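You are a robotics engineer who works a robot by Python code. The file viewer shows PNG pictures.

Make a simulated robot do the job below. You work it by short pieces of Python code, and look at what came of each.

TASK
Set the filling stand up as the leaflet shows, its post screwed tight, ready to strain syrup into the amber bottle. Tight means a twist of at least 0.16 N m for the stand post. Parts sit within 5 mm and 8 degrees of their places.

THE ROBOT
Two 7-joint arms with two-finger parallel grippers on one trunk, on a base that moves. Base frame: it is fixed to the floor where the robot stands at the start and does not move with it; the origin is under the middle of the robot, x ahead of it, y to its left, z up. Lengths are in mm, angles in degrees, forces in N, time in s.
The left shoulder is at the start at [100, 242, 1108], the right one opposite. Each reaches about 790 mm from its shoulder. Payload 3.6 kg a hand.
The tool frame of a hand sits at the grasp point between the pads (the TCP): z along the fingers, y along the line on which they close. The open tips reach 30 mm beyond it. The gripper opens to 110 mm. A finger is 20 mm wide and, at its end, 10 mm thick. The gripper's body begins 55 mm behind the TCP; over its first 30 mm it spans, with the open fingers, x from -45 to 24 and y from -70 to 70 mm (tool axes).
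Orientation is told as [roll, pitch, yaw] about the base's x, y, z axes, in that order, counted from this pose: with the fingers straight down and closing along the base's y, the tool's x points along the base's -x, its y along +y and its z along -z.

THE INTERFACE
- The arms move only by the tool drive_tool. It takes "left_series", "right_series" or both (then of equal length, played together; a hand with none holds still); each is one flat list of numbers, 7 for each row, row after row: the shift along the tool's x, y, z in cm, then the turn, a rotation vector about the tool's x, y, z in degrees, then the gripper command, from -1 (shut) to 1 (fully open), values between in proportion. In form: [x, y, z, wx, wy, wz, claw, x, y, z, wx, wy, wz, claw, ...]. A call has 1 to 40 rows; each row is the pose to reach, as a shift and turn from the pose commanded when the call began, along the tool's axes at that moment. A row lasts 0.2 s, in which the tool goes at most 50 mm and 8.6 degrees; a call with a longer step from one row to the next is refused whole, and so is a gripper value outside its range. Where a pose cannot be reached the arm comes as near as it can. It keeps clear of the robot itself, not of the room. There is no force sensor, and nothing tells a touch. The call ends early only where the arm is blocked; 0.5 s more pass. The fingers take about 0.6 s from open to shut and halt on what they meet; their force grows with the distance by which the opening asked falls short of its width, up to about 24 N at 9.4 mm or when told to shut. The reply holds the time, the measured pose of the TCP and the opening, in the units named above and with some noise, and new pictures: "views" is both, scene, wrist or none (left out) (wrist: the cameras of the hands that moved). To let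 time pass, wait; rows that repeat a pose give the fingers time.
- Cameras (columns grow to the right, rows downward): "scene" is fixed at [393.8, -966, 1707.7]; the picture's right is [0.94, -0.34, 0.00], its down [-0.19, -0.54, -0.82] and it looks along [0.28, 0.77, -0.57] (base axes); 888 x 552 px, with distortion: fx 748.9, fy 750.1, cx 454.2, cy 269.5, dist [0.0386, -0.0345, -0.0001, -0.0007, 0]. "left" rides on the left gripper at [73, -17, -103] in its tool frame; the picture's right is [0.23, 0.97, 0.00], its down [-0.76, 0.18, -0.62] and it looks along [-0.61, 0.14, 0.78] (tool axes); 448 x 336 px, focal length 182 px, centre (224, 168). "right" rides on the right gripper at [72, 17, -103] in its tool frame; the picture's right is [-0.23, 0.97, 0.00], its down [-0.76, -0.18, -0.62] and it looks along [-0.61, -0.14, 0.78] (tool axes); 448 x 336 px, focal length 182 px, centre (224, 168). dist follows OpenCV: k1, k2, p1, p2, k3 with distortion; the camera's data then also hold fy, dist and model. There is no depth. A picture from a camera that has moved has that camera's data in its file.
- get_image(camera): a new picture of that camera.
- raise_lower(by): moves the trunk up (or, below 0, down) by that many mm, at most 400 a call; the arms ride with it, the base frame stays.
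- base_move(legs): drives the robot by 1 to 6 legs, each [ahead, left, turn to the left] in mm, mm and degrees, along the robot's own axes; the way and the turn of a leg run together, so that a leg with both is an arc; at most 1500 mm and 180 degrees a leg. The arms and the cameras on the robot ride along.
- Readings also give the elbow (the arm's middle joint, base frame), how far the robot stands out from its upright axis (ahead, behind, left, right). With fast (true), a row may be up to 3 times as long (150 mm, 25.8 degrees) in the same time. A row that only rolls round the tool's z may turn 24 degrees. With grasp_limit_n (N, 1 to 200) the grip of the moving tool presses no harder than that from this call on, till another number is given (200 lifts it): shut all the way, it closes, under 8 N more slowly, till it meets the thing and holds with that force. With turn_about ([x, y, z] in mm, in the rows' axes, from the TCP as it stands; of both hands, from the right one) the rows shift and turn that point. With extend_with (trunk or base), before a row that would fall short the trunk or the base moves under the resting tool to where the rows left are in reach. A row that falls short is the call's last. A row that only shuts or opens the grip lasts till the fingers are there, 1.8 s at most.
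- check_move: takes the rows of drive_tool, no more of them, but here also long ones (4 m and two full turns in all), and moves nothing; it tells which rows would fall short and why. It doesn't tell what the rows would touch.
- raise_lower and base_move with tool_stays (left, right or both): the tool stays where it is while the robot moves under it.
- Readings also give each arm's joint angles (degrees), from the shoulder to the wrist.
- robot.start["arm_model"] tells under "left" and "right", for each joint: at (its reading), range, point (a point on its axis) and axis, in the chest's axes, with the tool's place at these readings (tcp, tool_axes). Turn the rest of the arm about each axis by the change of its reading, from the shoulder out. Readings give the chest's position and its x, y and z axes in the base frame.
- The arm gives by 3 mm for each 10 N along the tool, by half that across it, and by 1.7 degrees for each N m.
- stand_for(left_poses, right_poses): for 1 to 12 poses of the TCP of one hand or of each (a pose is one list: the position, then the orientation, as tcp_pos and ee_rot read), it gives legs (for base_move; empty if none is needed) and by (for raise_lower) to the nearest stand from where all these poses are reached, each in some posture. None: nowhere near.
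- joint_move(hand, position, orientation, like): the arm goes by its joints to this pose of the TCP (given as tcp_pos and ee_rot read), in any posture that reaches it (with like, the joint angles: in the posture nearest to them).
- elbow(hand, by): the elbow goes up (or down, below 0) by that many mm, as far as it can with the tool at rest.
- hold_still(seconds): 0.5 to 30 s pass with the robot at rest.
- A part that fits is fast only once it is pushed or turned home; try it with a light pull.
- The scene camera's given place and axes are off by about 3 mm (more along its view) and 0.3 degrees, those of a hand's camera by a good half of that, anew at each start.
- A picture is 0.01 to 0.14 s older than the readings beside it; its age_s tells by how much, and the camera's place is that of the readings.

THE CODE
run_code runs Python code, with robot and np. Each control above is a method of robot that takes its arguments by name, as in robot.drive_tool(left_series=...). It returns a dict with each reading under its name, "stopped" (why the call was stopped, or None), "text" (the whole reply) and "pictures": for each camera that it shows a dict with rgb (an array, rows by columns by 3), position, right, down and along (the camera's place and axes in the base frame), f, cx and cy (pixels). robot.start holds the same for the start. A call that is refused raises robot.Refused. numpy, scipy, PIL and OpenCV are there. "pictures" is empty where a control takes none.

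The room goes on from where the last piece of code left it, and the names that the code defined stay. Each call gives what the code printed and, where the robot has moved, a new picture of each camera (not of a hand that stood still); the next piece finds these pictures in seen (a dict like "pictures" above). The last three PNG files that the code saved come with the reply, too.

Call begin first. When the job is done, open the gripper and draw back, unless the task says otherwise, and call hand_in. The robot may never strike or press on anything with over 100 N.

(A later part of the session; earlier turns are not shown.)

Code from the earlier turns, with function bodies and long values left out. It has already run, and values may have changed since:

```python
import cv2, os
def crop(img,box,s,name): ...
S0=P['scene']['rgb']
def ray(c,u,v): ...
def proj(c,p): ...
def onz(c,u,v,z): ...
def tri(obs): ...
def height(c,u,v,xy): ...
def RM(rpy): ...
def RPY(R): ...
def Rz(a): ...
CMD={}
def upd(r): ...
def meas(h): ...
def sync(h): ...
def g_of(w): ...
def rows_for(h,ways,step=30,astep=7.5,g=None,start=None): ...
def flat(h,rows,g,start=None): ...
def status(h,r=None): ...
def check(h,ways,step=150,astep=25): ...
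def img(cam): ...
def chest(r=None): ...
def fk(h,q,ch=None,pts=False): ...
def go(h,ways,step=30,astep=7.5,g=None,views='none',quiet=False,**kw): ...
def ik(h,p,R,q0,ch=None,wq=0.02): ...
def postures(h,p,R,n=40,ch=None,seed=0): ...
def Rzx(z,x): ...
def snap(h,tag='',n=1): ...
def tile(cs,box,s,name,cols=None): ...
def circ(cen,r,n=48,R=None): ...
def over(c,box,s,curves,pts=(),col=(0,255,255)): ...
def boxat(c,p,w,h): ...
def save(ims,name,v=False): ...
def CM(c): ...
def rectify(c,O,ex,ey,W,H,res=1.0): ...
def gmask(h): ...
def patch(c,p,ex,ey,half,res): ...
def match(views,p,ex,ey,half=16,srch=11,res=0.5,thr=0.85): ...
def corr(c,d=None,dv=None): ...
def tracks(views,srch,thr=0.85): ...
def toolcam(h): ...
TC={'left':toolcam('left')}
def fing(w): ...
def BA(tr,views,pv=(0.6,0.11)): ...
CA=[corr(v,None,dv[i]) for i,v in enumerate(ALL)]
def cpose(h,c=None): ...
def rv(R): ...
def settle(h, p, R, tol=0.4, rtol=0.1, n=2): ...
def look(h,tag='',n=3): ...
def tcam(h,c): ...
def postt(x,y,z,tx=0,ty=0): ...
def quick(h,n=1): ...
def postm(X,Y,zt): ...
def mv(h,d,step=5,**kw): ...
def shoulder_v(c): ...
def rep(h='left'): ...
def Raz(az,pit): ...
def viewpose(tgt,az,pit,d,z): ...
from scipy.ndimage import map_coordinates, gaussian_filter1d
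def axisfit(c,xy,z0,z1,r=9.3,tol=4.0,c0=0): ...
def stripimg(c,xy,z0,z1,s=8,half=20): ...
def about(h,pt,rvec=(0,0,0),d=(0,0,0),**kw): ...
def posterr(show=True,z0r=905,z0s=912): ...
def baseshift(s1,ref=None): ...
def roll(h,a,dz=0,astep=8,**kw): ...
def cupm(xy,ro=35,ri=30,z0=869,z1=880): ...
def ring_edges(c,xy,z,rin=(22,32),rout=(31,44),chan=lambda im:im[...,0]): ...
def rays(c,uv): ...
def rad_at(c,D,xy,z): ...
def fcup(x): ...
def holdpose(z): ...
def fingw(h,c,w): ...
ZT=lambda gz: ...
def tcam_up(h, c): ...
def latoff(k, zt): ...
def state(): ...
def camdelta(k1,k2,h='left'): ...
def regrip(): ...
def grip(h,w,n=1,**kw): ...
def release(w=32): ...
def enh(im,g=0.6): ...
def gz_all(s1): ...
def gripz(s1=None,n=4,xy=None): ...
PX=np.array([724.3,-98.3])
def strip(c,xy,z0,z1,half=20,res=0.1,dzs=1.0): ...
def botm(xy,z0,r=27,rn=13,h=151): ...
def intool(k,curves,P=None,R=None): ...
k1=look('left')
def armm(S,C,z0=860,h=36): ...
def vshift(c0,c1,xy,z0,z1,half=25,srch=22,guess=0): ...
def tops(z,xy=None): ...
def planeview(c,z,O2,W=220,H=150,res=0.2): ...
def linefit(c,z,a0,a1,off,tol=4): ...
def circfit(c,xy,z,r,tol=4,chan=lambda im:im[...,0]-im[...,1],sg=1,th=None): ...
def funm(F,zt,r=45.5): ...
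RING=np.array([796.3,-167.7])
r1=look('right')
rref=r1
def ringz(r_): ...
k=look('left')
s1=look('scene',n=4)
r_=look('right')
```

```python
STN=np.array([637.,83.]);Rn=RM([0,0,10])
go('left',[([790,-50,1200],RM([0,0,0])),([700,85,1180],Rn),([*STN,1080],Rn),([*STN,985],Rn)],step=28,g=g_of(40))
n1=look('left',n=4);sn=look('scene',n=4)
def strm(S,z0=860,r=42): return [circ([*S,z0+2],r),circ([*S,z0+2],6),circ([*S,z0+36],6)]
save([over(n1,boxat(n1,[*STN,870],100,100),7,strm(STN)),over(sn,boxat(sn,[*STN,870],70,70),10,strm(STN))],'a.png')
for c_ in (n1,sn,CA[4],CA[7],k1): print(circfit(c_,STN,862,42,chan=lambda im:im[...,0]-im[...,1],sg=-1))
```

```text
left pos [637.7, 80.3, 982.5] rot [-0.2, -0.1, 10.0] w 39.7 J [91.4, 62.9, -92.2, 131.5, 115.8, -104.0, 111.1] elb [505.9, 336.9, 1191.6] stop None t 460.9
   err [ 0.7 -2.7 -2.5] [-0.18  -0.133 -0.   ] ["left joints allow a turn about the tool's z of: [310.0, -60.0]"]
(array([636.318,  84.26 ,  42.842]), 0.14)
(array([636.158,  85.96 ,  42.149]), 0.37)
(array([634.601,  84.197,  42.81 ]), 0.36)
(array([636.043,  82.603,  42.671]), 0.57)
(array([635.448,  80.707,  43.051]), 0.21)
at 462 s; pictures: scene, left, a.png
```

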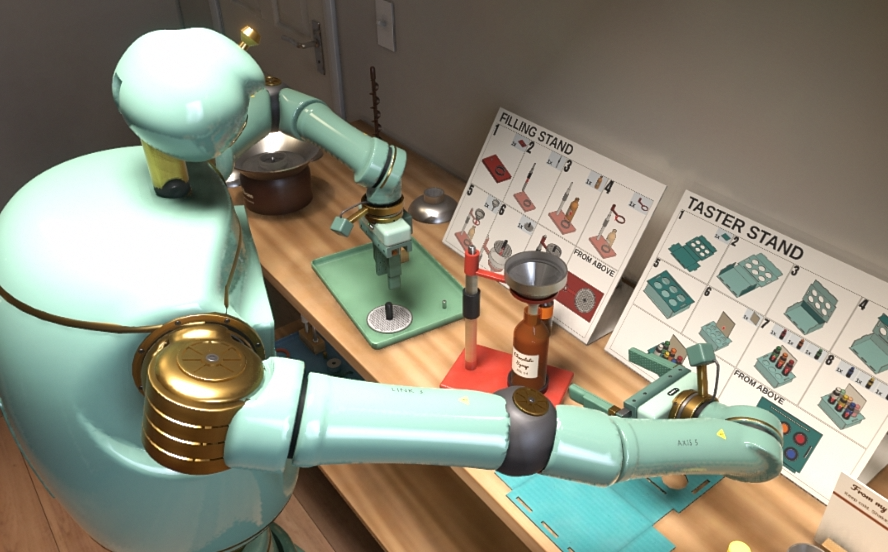

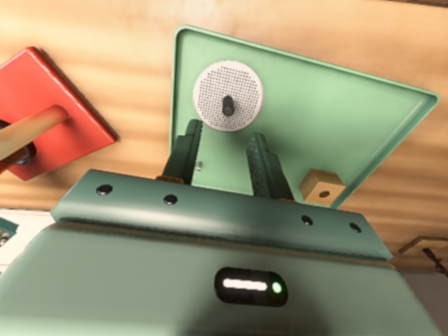

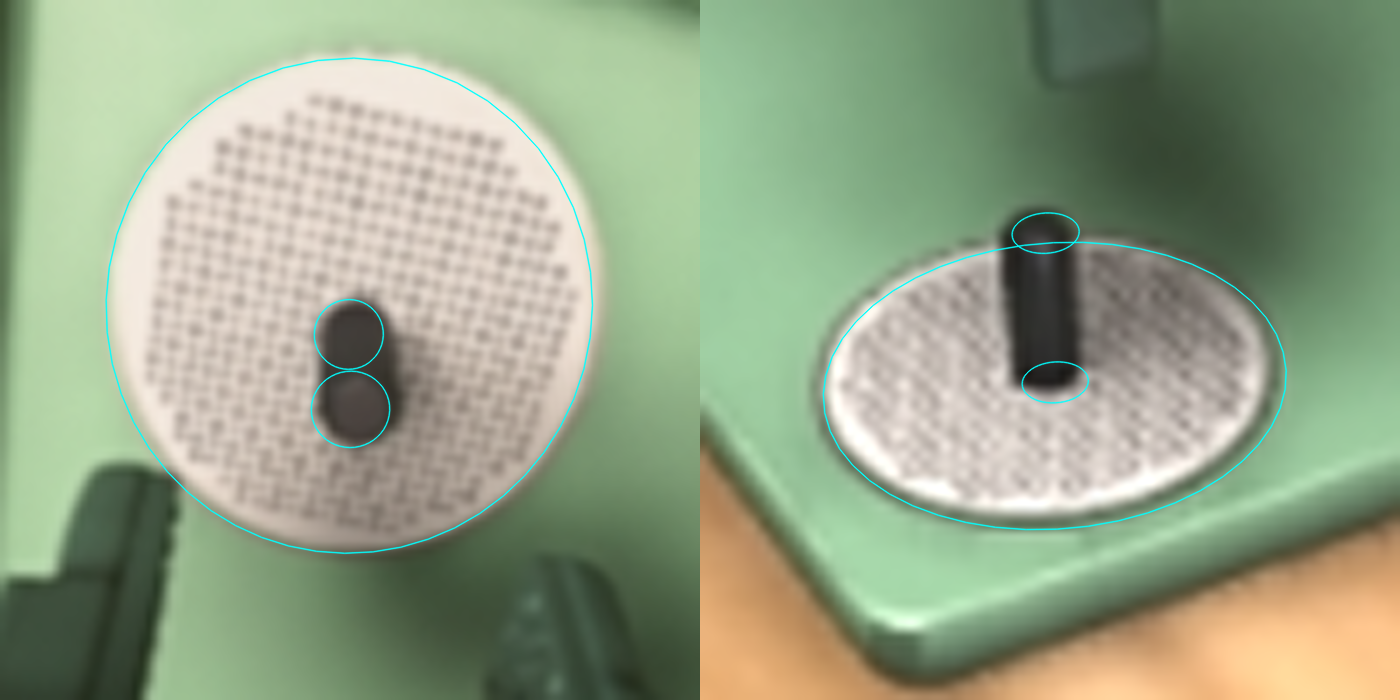

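```python
STN=np.array([636.,83.7])
go('left',[([*(STN+[-0.3,1.5]),930],Rn)],step=12,g=g_of(34),quiet=True)
go('left',[([*(STN+[-0.3,1.5]),904.5],Rn)],step=6)
k=look('left');zg=(k['P'][2]+meas('left')[0][2])/2;print(k['P'])
def strm(S,z0=860,r=42.5): return [circ([*S,z0+2.5],r),circ([*S,z0+2.5],6.5),circ([*S,z0+36],6.5)]
SMT=intool(k,strm(STN),np.array([*STN,zg]),Rn)
save([over(tcam('left',k),(160,60,290,190),6,SMT+fing(34))],'a.png')
```

```text
left pos [634.9, 85.0, 902.7] rot [-0.3, -0.1, 10.0] w 33.7 J [79.1, 61.8, -94.6, 127.4, 98.9, -94.4, 105.7] elb [497.7, 338.1, 1157.1] stop None t 464.7
   err [-0.8 -0.2 -1.8] [-0.278 -0.151 -0.   ] ["left joints allow a turn about the tool's z of: [280.0, -60.0]"]
[635.175  84.31  904.274]
at 465 s; pictures: scene, left, a.png
```

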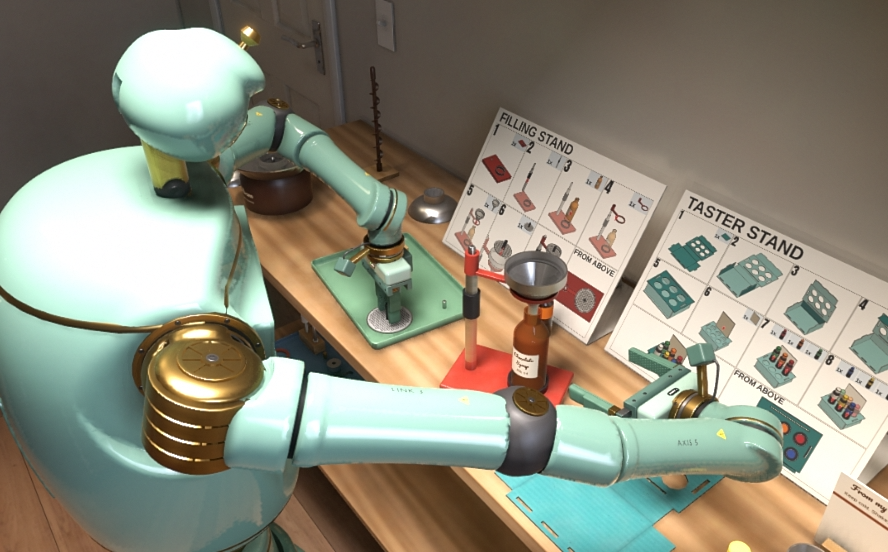

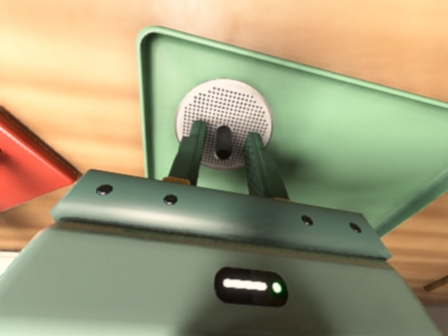

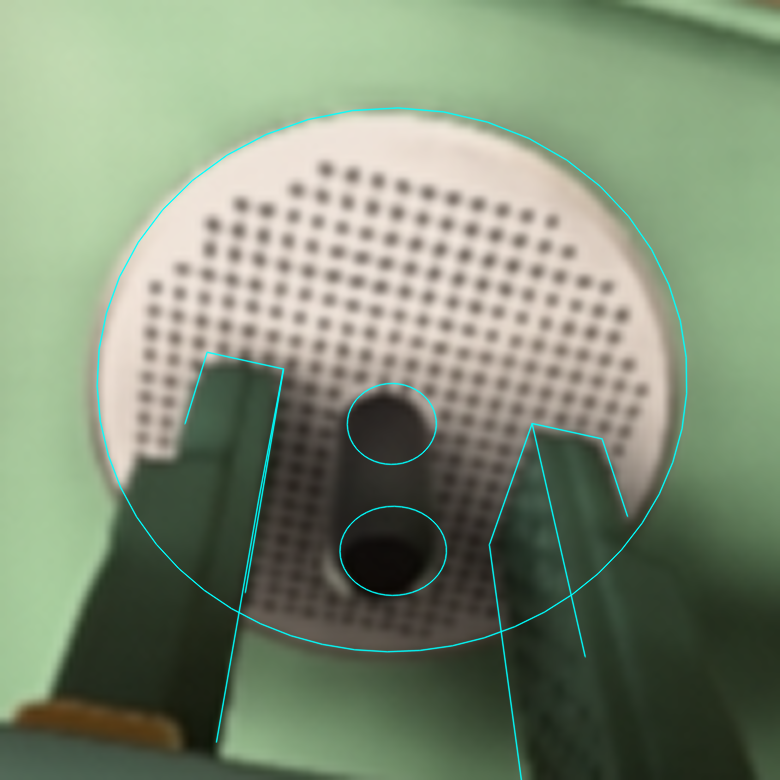

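```python
mv('left',Rn@np.array([-0.5,-1.1,1.0]),quiet=True)
print(grip('left',0,1,grasp_limit_n=6),grip('left',0,2,grasp_limit_n=18))
k0=look('left');zg=(k0['P'][2]+meas('left')[0][2])/2;ZS=zg;print(zg)
SMT=intool(k0,strm(STN),np.array([*STN,zg]),Rn)
mv('left',[0,0,30],6,quiet=True)
k1_=look('left')
Rw=RM([0,0,45])
ways=[([640,85,1100],Rn),([700,70,1195],RM([0,0,20])),([790,-50,1195],RM([0,0,40])),([*RING,1195],Rw),([*RING,1160],Rw)]
r=check('left',ways)
save([over(tcam('left',x),(160,60,290,190),5,SMT) for x in (k0,k1_)],'a.png')
```

```text
13.6 13.3
901.5958417083491
every row is in reach
at 471 s; pictures: scene, left, a.png
```

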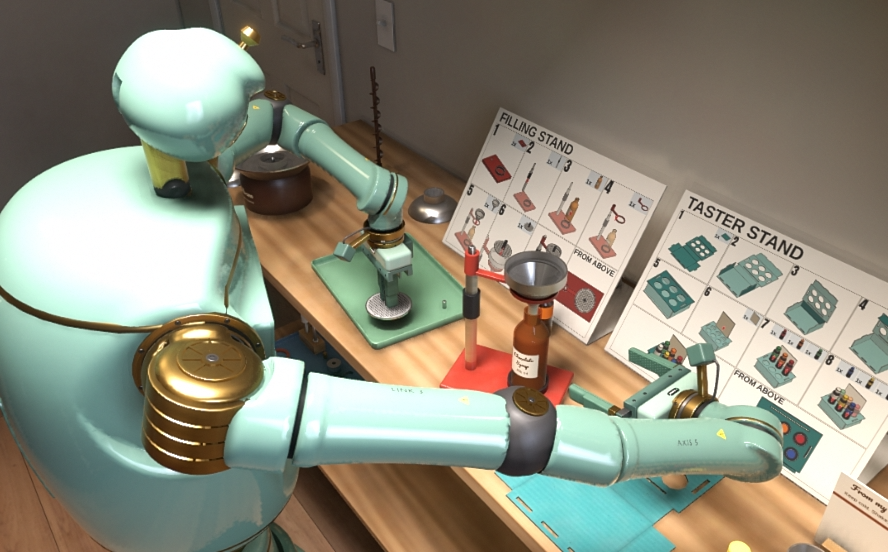

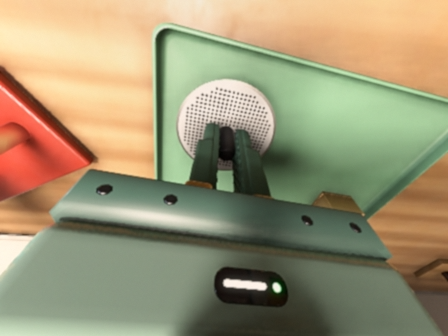

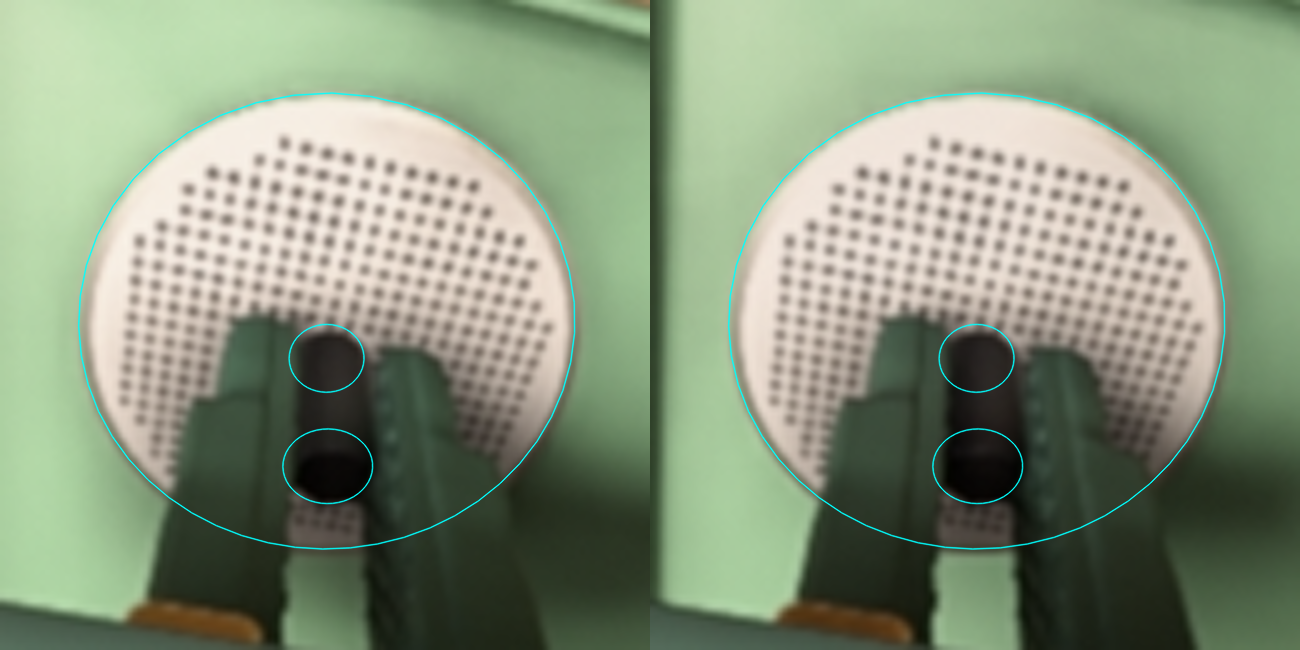

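```python
r=go('left',ways,step=22,astep=6)
if not r['odd']:
    go('left',[([*(RING+[0.3,0.6]),1147],Rw)],step=5)
    k=look('left',n=4);s1=look('scene',n=5);zg=(k['P'][2]+meas('left')[0][2])/2;print(k['P'])
    save([over(tcam('left',k),(160,60,290,190),6,SMT[:1]+intool(k,funm(RING,1098.5)[:2],np.array([*RING,zg]),Rw))],'a.png')
    save([stripimg(s1,RING,1045,1150,8,55)],'b.png')
```

```text
left pos [796.4, -167.4, 1158.6] rot [-0.2, 0.1, 45.0] w 13.3 J [118.1, 4.6, -97.2, 66.4, 148.9, -114.1, 143.7] elb [633.4, 71.9, 1320.0] stop None t 476.7
   err [ 0.1  0.3 -1.4] [-0.212 -0.071  0.   ] ["left joints allow a turn about the tool's z of: [350.0, -40.0]"]
left pos [794.7, -168.2, 1144.8] rot [-0.3, 0.1, 45.1] w 13.3 J [116.8, 5.2, -97.4, 68.2, 147.0, -112.4, 143.6] elb [636.4, 73.3, 1313.5] stop None t 477.9
   err [-1.9 -1.1 -2.2] [-0.283 -0.142  0.1  ] ["left joints allow a turn about the tool's z of: [350.0, -40.0]"]
[ 796.701 -167.17  1145.827]
at 479 s; pictures: scene, left, a.png, b.png
```

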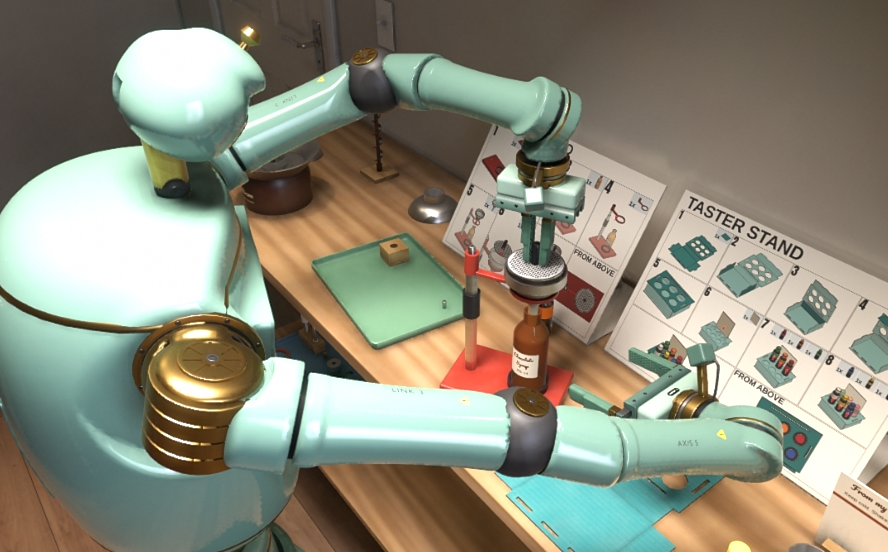

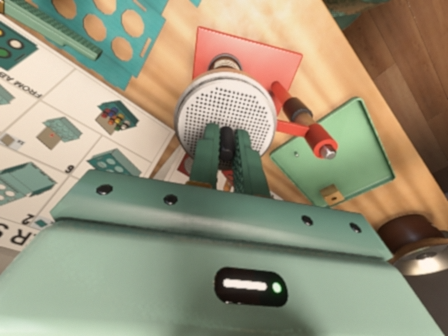

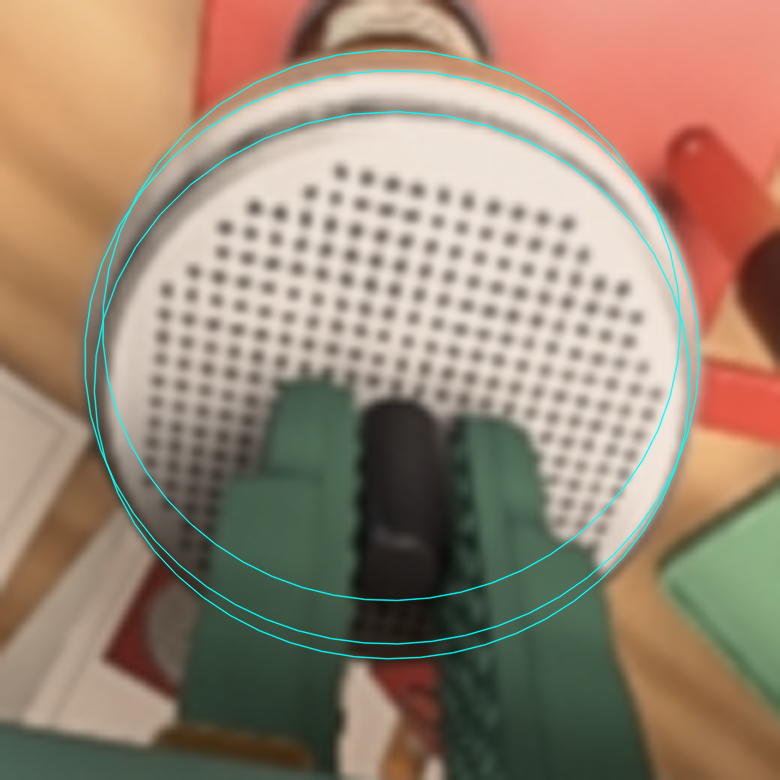

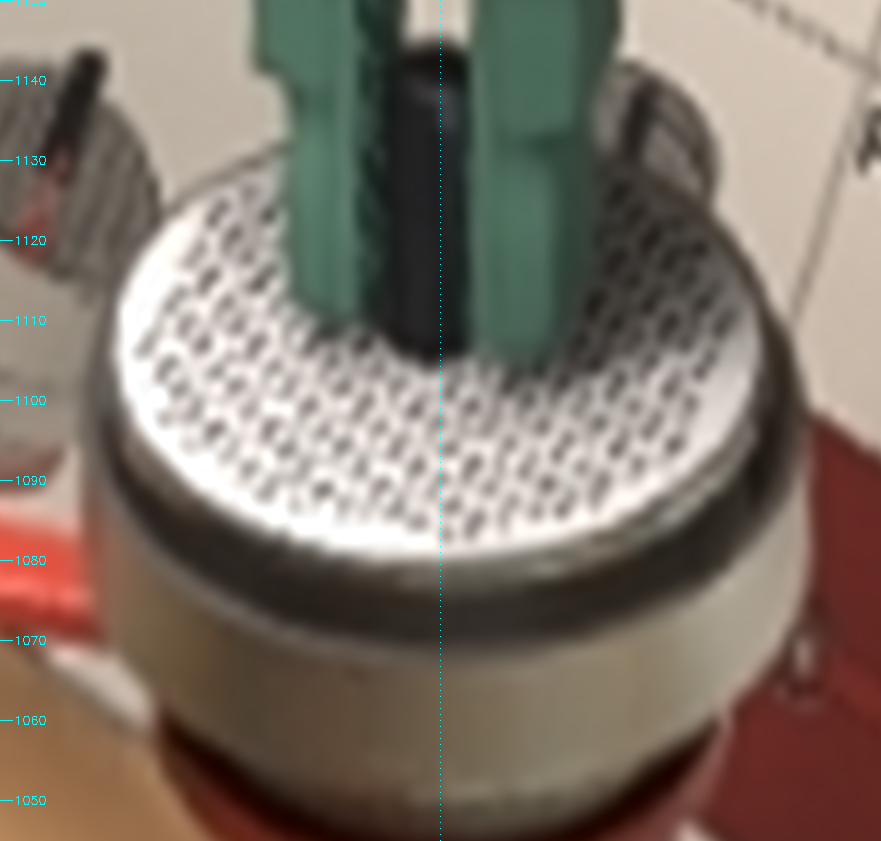

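```python
mv('left',[0.5,-0.2,-3],quiet=True)
rz0=ringz(quick('right',4));print(rz0)
for i in range(13):
    mv('left',[0,0,-1.5],quiet=True)
    k=quick('left');r_=quick('right',3);er=(k['P']+meas('left')[0])/2-CMD['left'][0];rz=ringz(r_)
    print('cmd %.1f'%CMD['left'][0][2],er,'tcp z %.1f'%(er[2]+CMD['left'][0][2]),'ring z %.2f'%rz)
    if er[2]>1.0 or rz<rz0-0.25: break
s1=quick('scene',5);k=quick('left',3)
save([stripimg(s1,RING,1045,1142.5,8,55),over(tcam('left',k),(160,60,290,190),6,[])[:781] if False else np.zeros((781,2,3),np.uint8)],'a.png')
save([over(tcam('left',k),(160,60,290,190),6,SMT[:1])],'b.png')
```

```text
1060.2270427800372
cmd 1142.5 [-0.22  -0.241 -0.898] tcp z 1141.6 ring z 1059.98
cmd 1141.0 [-0.907 -0.595 -0.534] tcp z 1140.5 ring z 1059.92
at 481 s; pictures: scene, left, a.png, b.png
```

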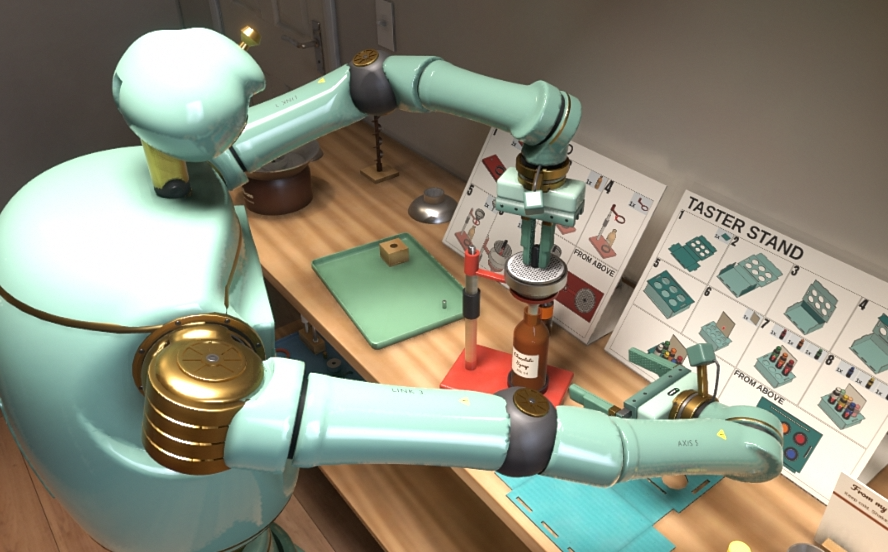

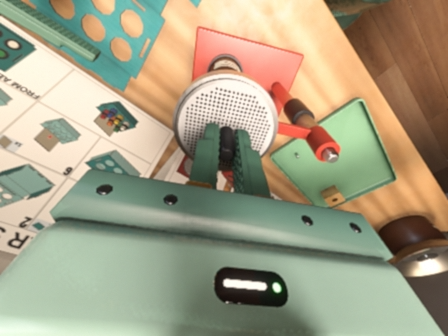

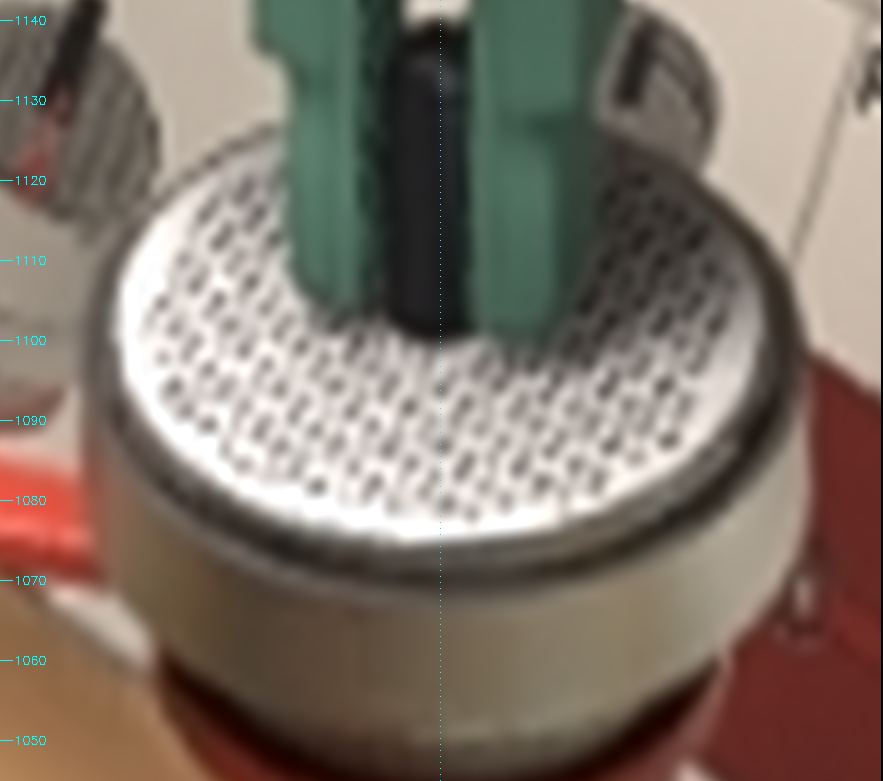

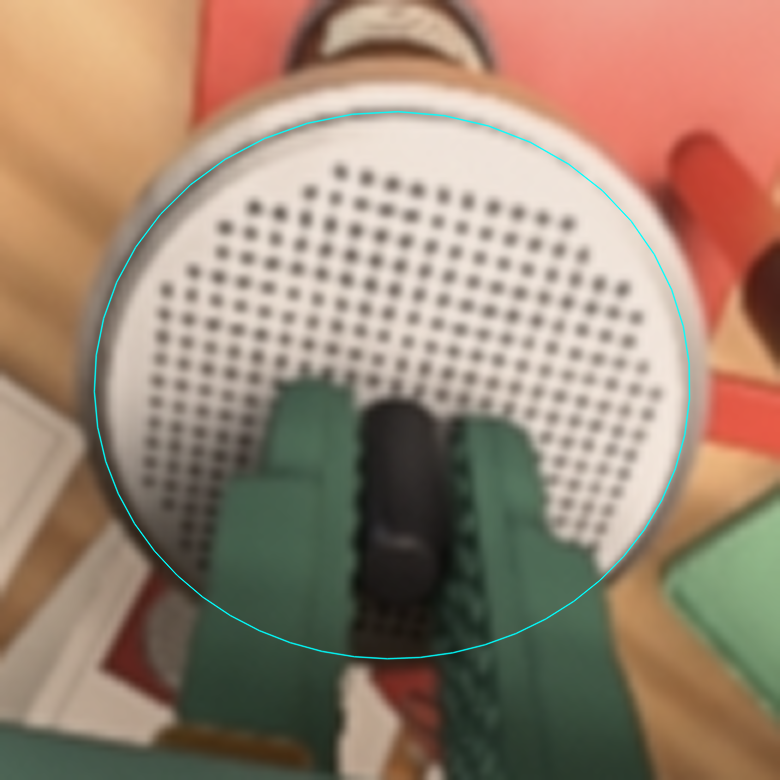

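```python
rz0=1059.95
for i in range(11):
    mv('left',[0,0,-1.5],quiet=True)
    k=quick('left');r_=quick('right',4);er=(k['P']+meas('left')[0])/2-CMD['left'][0];rz=ringz(r_)
    print('cmd %.1f'%CMD['left'][0][2],er,'tcp z %.1f'%(er[2]+CMD['left'][0][2]),'ring z %.2f'%rz)
    if er[2]>1.0 or rz<rz0-0.35: break
s1=quick('scene',5);k=quick('left',3)
save([stripimg(s1,RING,1045,1142.5,8,55)],'a.png')
save([over(tcam('left',k),(160,60,290,190),6,SMT[:1])],'b.png')
```

```text
cmd 1139.5 [-1.022 -1.266 -1.242] tcp z 1138.3 ring z 1060.00
cmd 1138.0 [-0.828  0.407 -0.57 ] tcp z 1137.4 ring z 1060.02
cmd 1136.5 [-0.354 -0.929 -0.673] tcp z 1135.8 ring z 1059.99
cmd 1135.0 [-1.258 -1.231 -1.576] tcp z 1133.4 ring z 1059.98
cmd 1133.5 [-0.954 -0.244 -1.163] tcp z 1132.3 ring z 1060.07
cmd 1132.0 [ 0.729 -1.042 -0.627] tcp z 1131.4 ring z 1059.96
cmd 1130.5 [-0.377 -1.777 -1.5  ] tcp z 1129.0 ring z 1060.01
cmd 1129.0 [-0.923  0.099 -1.175] tcp z 1127.8 ring z 1059.99
cmd 1127.5 [ 0.624 -0.785 -1.804] tcp z 1125.7 ring z 1059.45
at 485 s; pictures: scene, left, a.png, b.png
```

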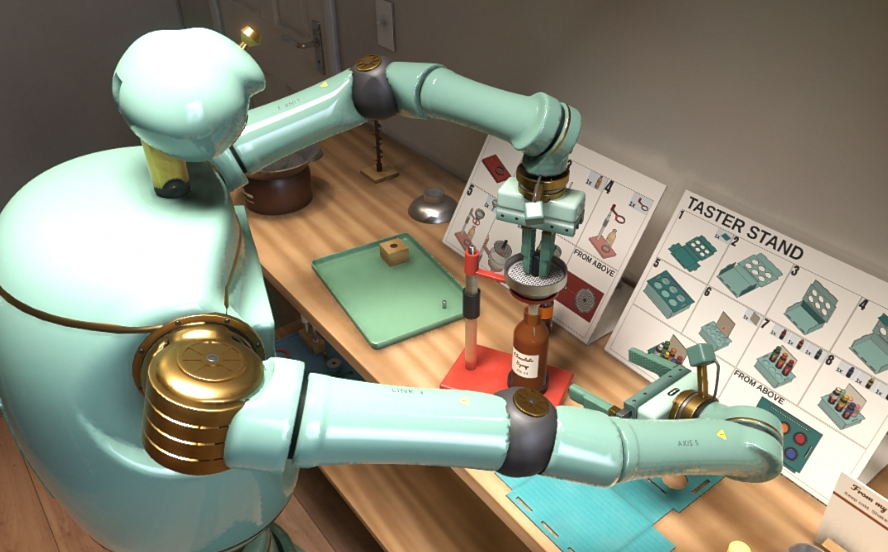

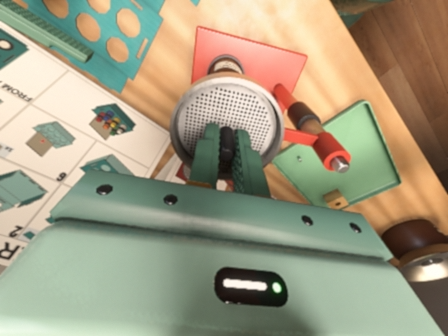

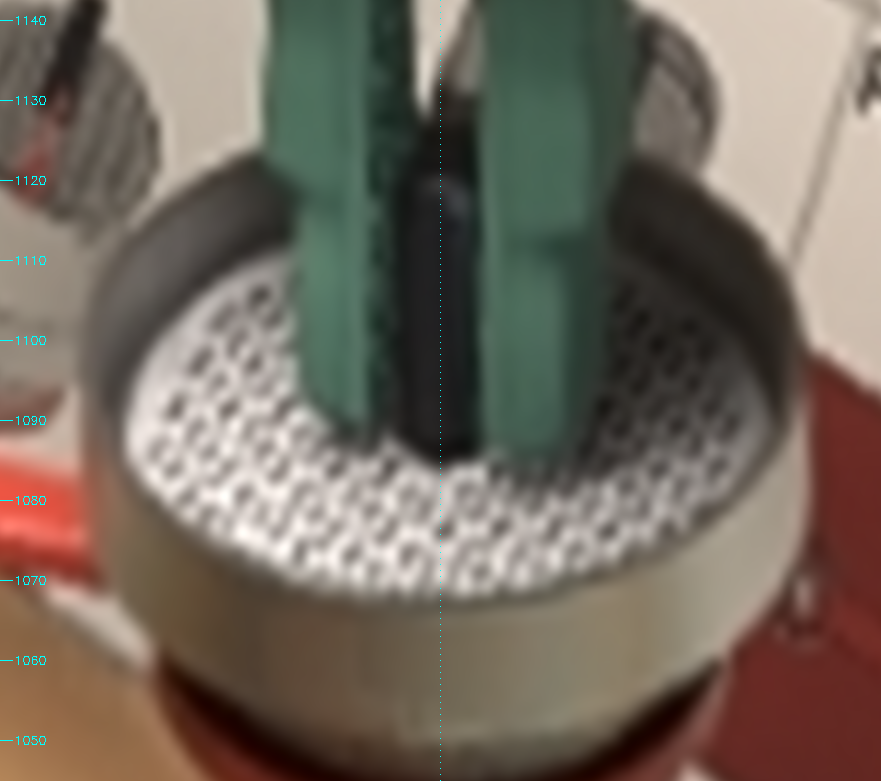

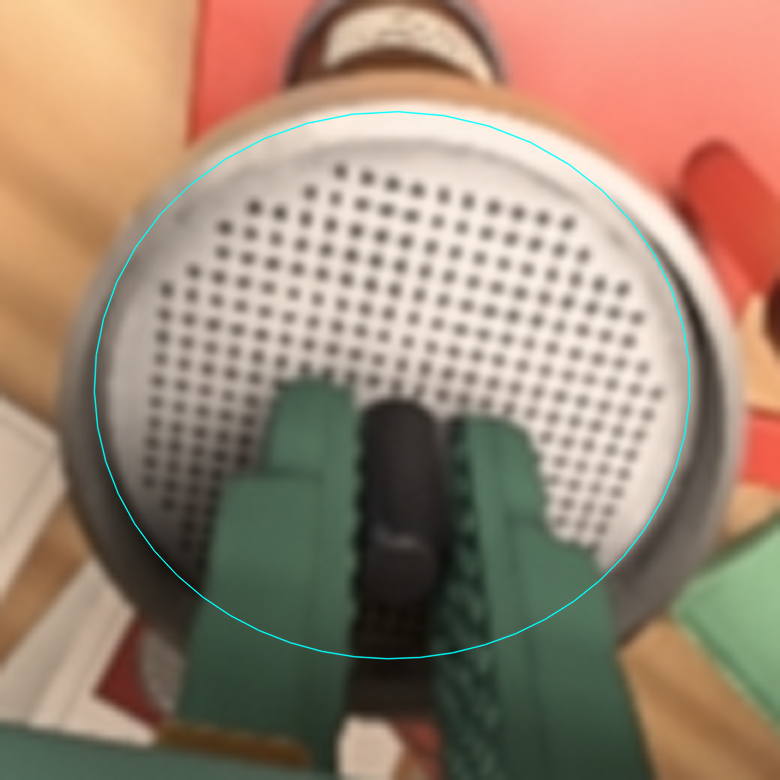

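```python
mv('left',[0,0,0.6],quiet=True)
grip('left',32,3)
mv('left',[0,0,20],4,quiet=True);mv('left',[0,0,52],12,quiet=True)
Rv=RM([0,6,30]);pv=np.array([*RING,1300])-Rv@TC['left']['position'];print(pv)
r=check('left',[(pv,Rv)])
if 'every row is in reach' in r['text']: go('left',[(pv,Rv)],step=15)
kt=look('left',n=4);s1=look('scene',n=5);r_=look('right',n=4);print(kt['position'])
im=np.ascontiguousarray(planeview(kt,1092,PX));
for rr_ in (45,7): cv2.circle(im,(int((50+100)*5),375),int(rr_*5),(0,255,255))
save([im],'a.png')
save([stripimg(s1,RING,850,1150,3,130),stripimg(r_,RING,850,1150,3,60)],'b.png')
```

```text
[ 840.875 -122.263 1189.246]
every row is in reach
left pos [840.9, -124.1, 1187.0] rot [0.0, 6.3, 29.9] w 32.1 J [115.9, 3.0, -92.8, 46.0, 157.9, -129.7, 121.9] elb [636.9, 61.1, 1310.8] stop None t 490.8
   err [ 0.025 -1.837 -2.246] [-0.15  0.26 -0.1 ] ["left joints allow a turn about the tool's z of: [320.0, -50.0]"]
[ 797.84  -168.299 1298.19 ]
at 492 s; pictures: scene, left, a.png, b.png
```

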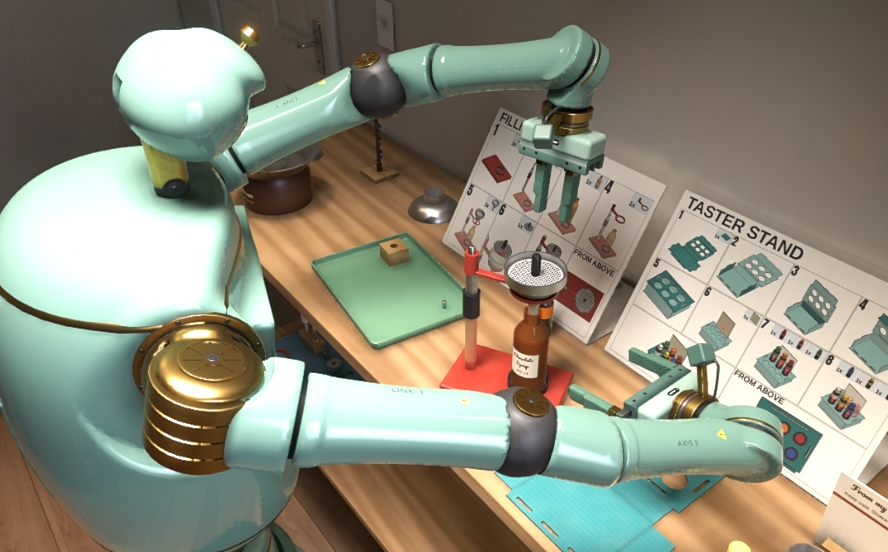

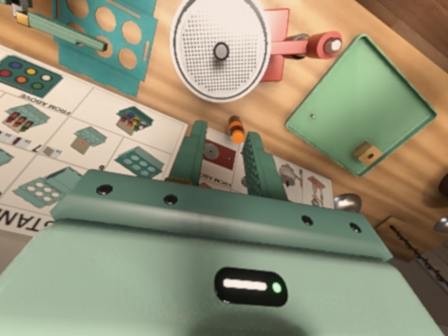

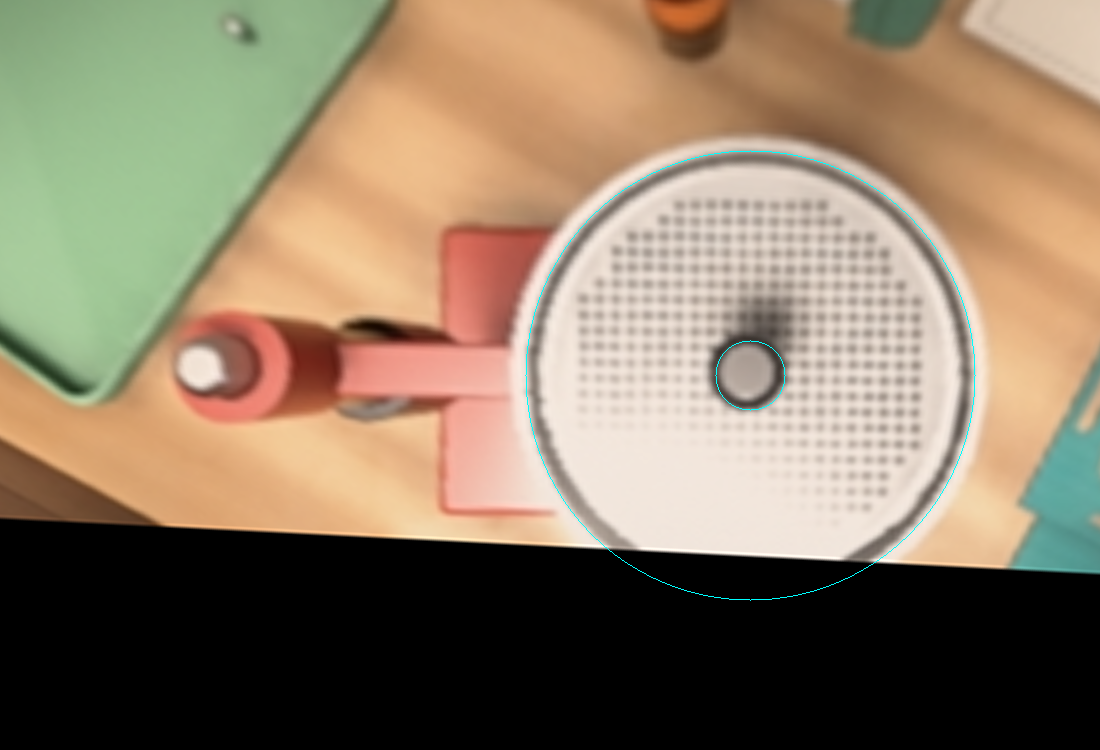

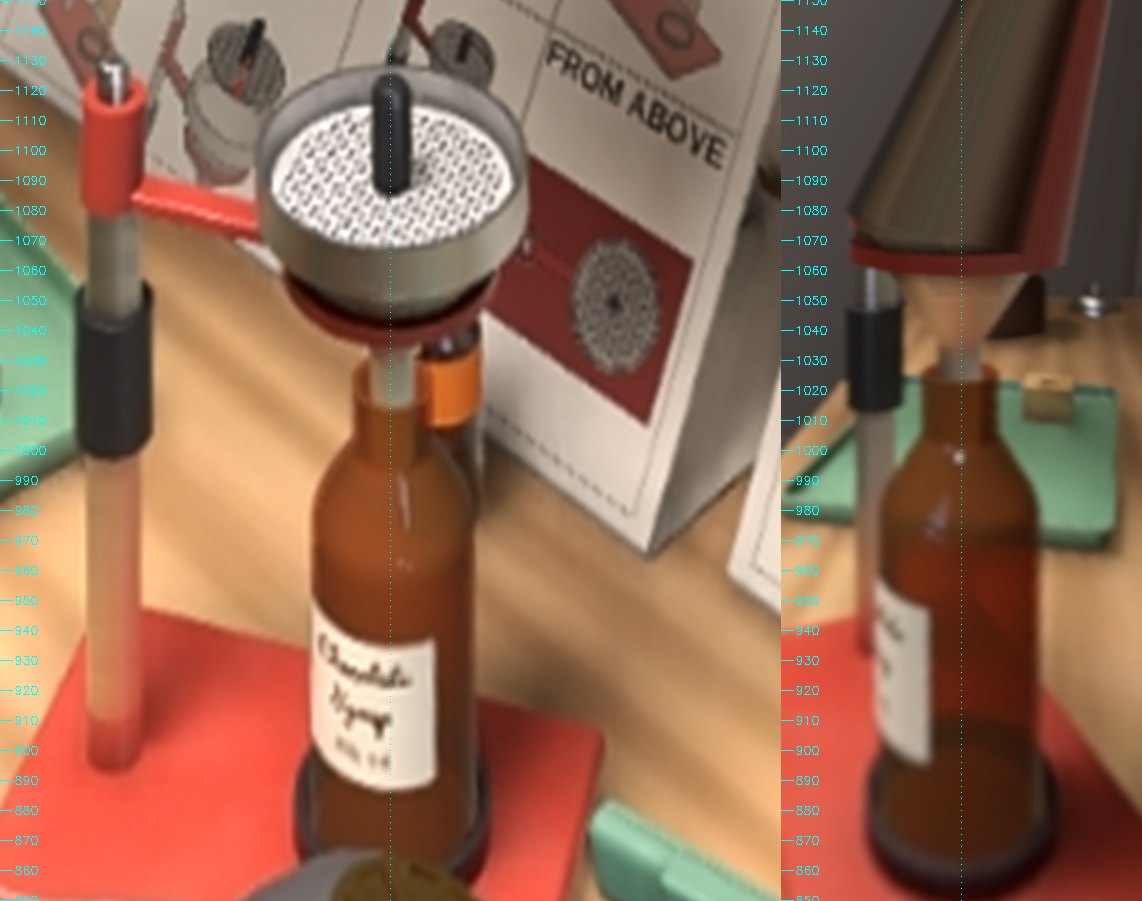

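```python
go('left',[([800,-20,1215],RM([0,0,20])),([660,200,1190],RM([0,0,5]))],step=25)
grip('left',110,3,grasp_limit_n=200)
sync('right')
ways=[([780,-370,1020],Raz(92,24)),([690,-470,1020],Raz(70,28))]
r=check('right',ways)
if 'every row is in reach' in r['text']: go('right',ways,step=20)
upd(robot.hold_still(seconds=3))
sE=quick('scene',4)
A=S0.astype(float);B=sE['rgb'].astype(float)
save([np.clip(128+1.5*(B-A),0,255).astype(np.uint8)],'a.png')
crop(sE['rgb'],(420,220,620,440),4,'b.png')
```

```text
left pos [659.1, 200.3, 1186.9] rot [0.0, -0.1, 5.0] w 32.1 J [128.7, 72.6, -95.0, 112.8, 163.3, -140.6, 102.1] elb [440.1, 360.8, 1275.2] stop None t 496.0
   err [-0.9  0.3 -3.1] [ 0.009 -0.1    0.   ] ["left joints allow a turn about the tool's z of: [270.0, -90.0]"]
every row is in reach
right pos [691.1, -467.9, 1016.3] rot [0.1, 62.1, -109.8] w 109.8 J [62.4, 88.9, -74.7, 113.6, -43.7, 48.3, -98.0] elb [376.0, -719.0, 1198.1] stop None t 500.1
   err [ 1.1  2.1 -3.7] [ 0.078 -0.078  0.112] ["right joints allow a turn about the tool's z of: [270.0, -70.0]"]
at 503 s; pictures: scene, right, left, a.png, b.png
```

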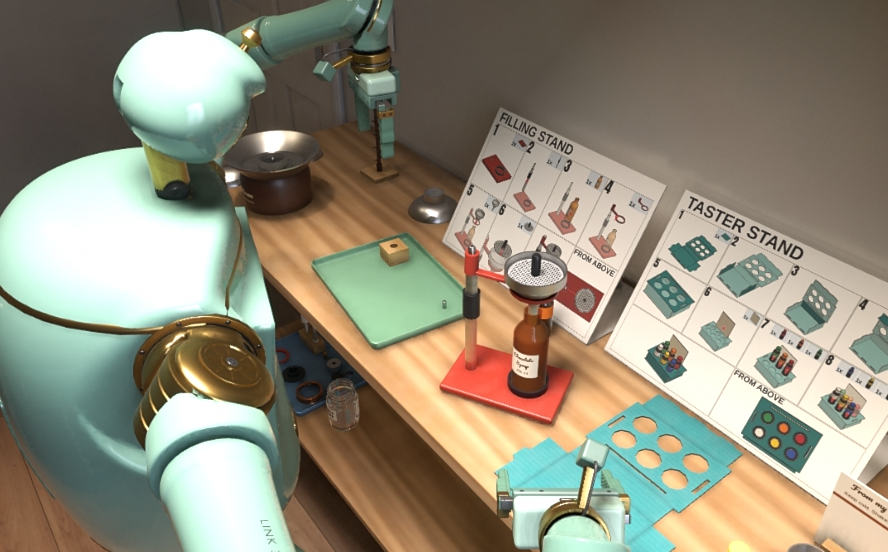

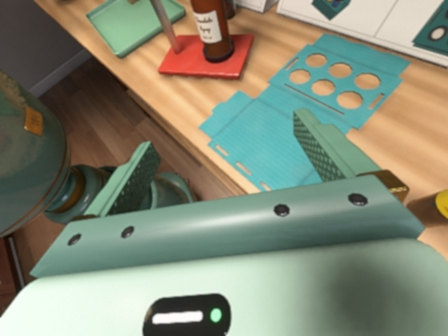

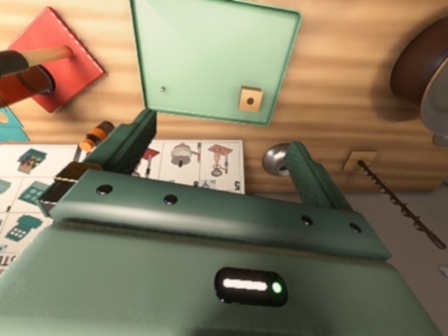

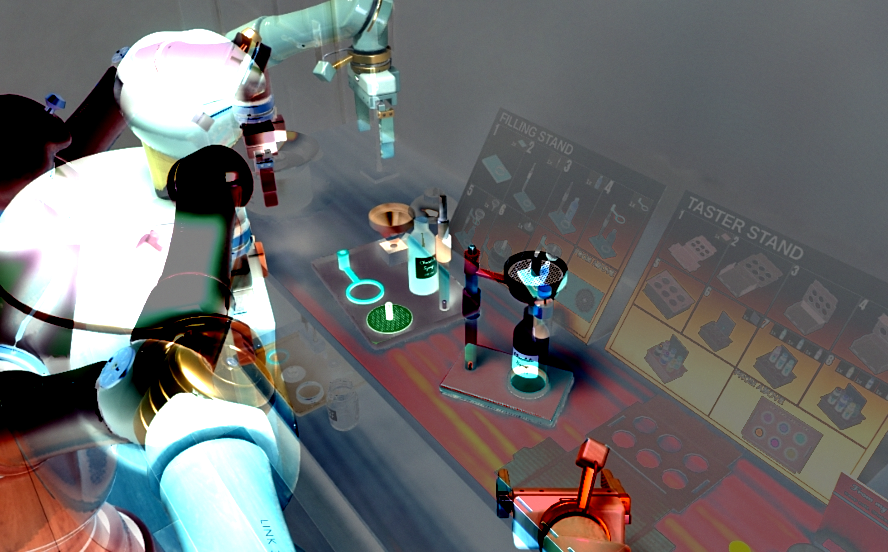

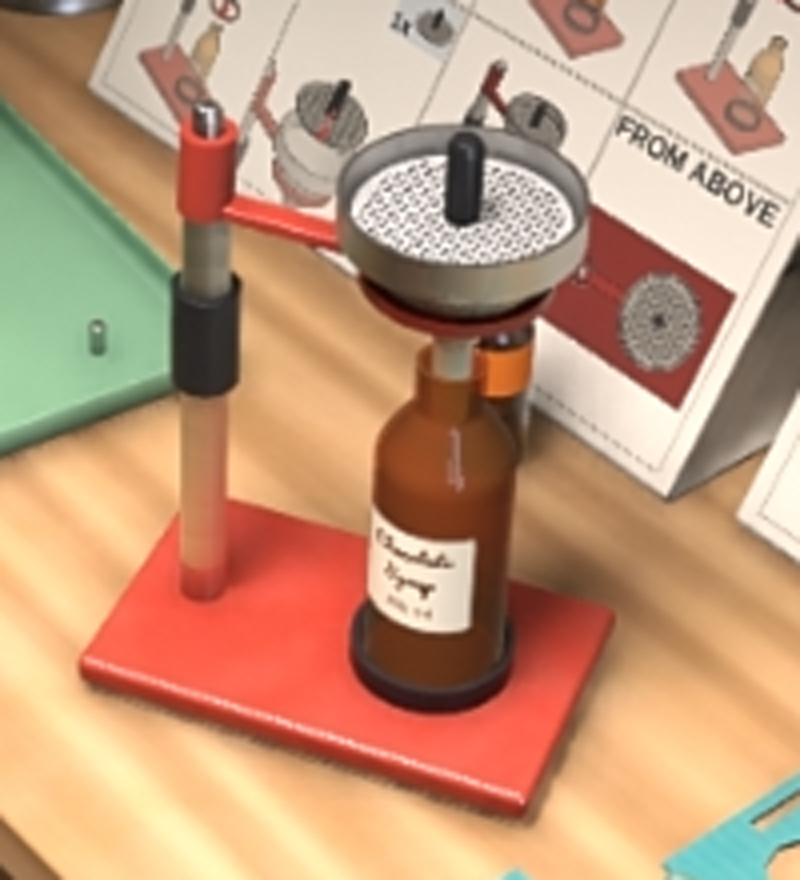

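Request:
hand_in()

```text
Handed in.
```

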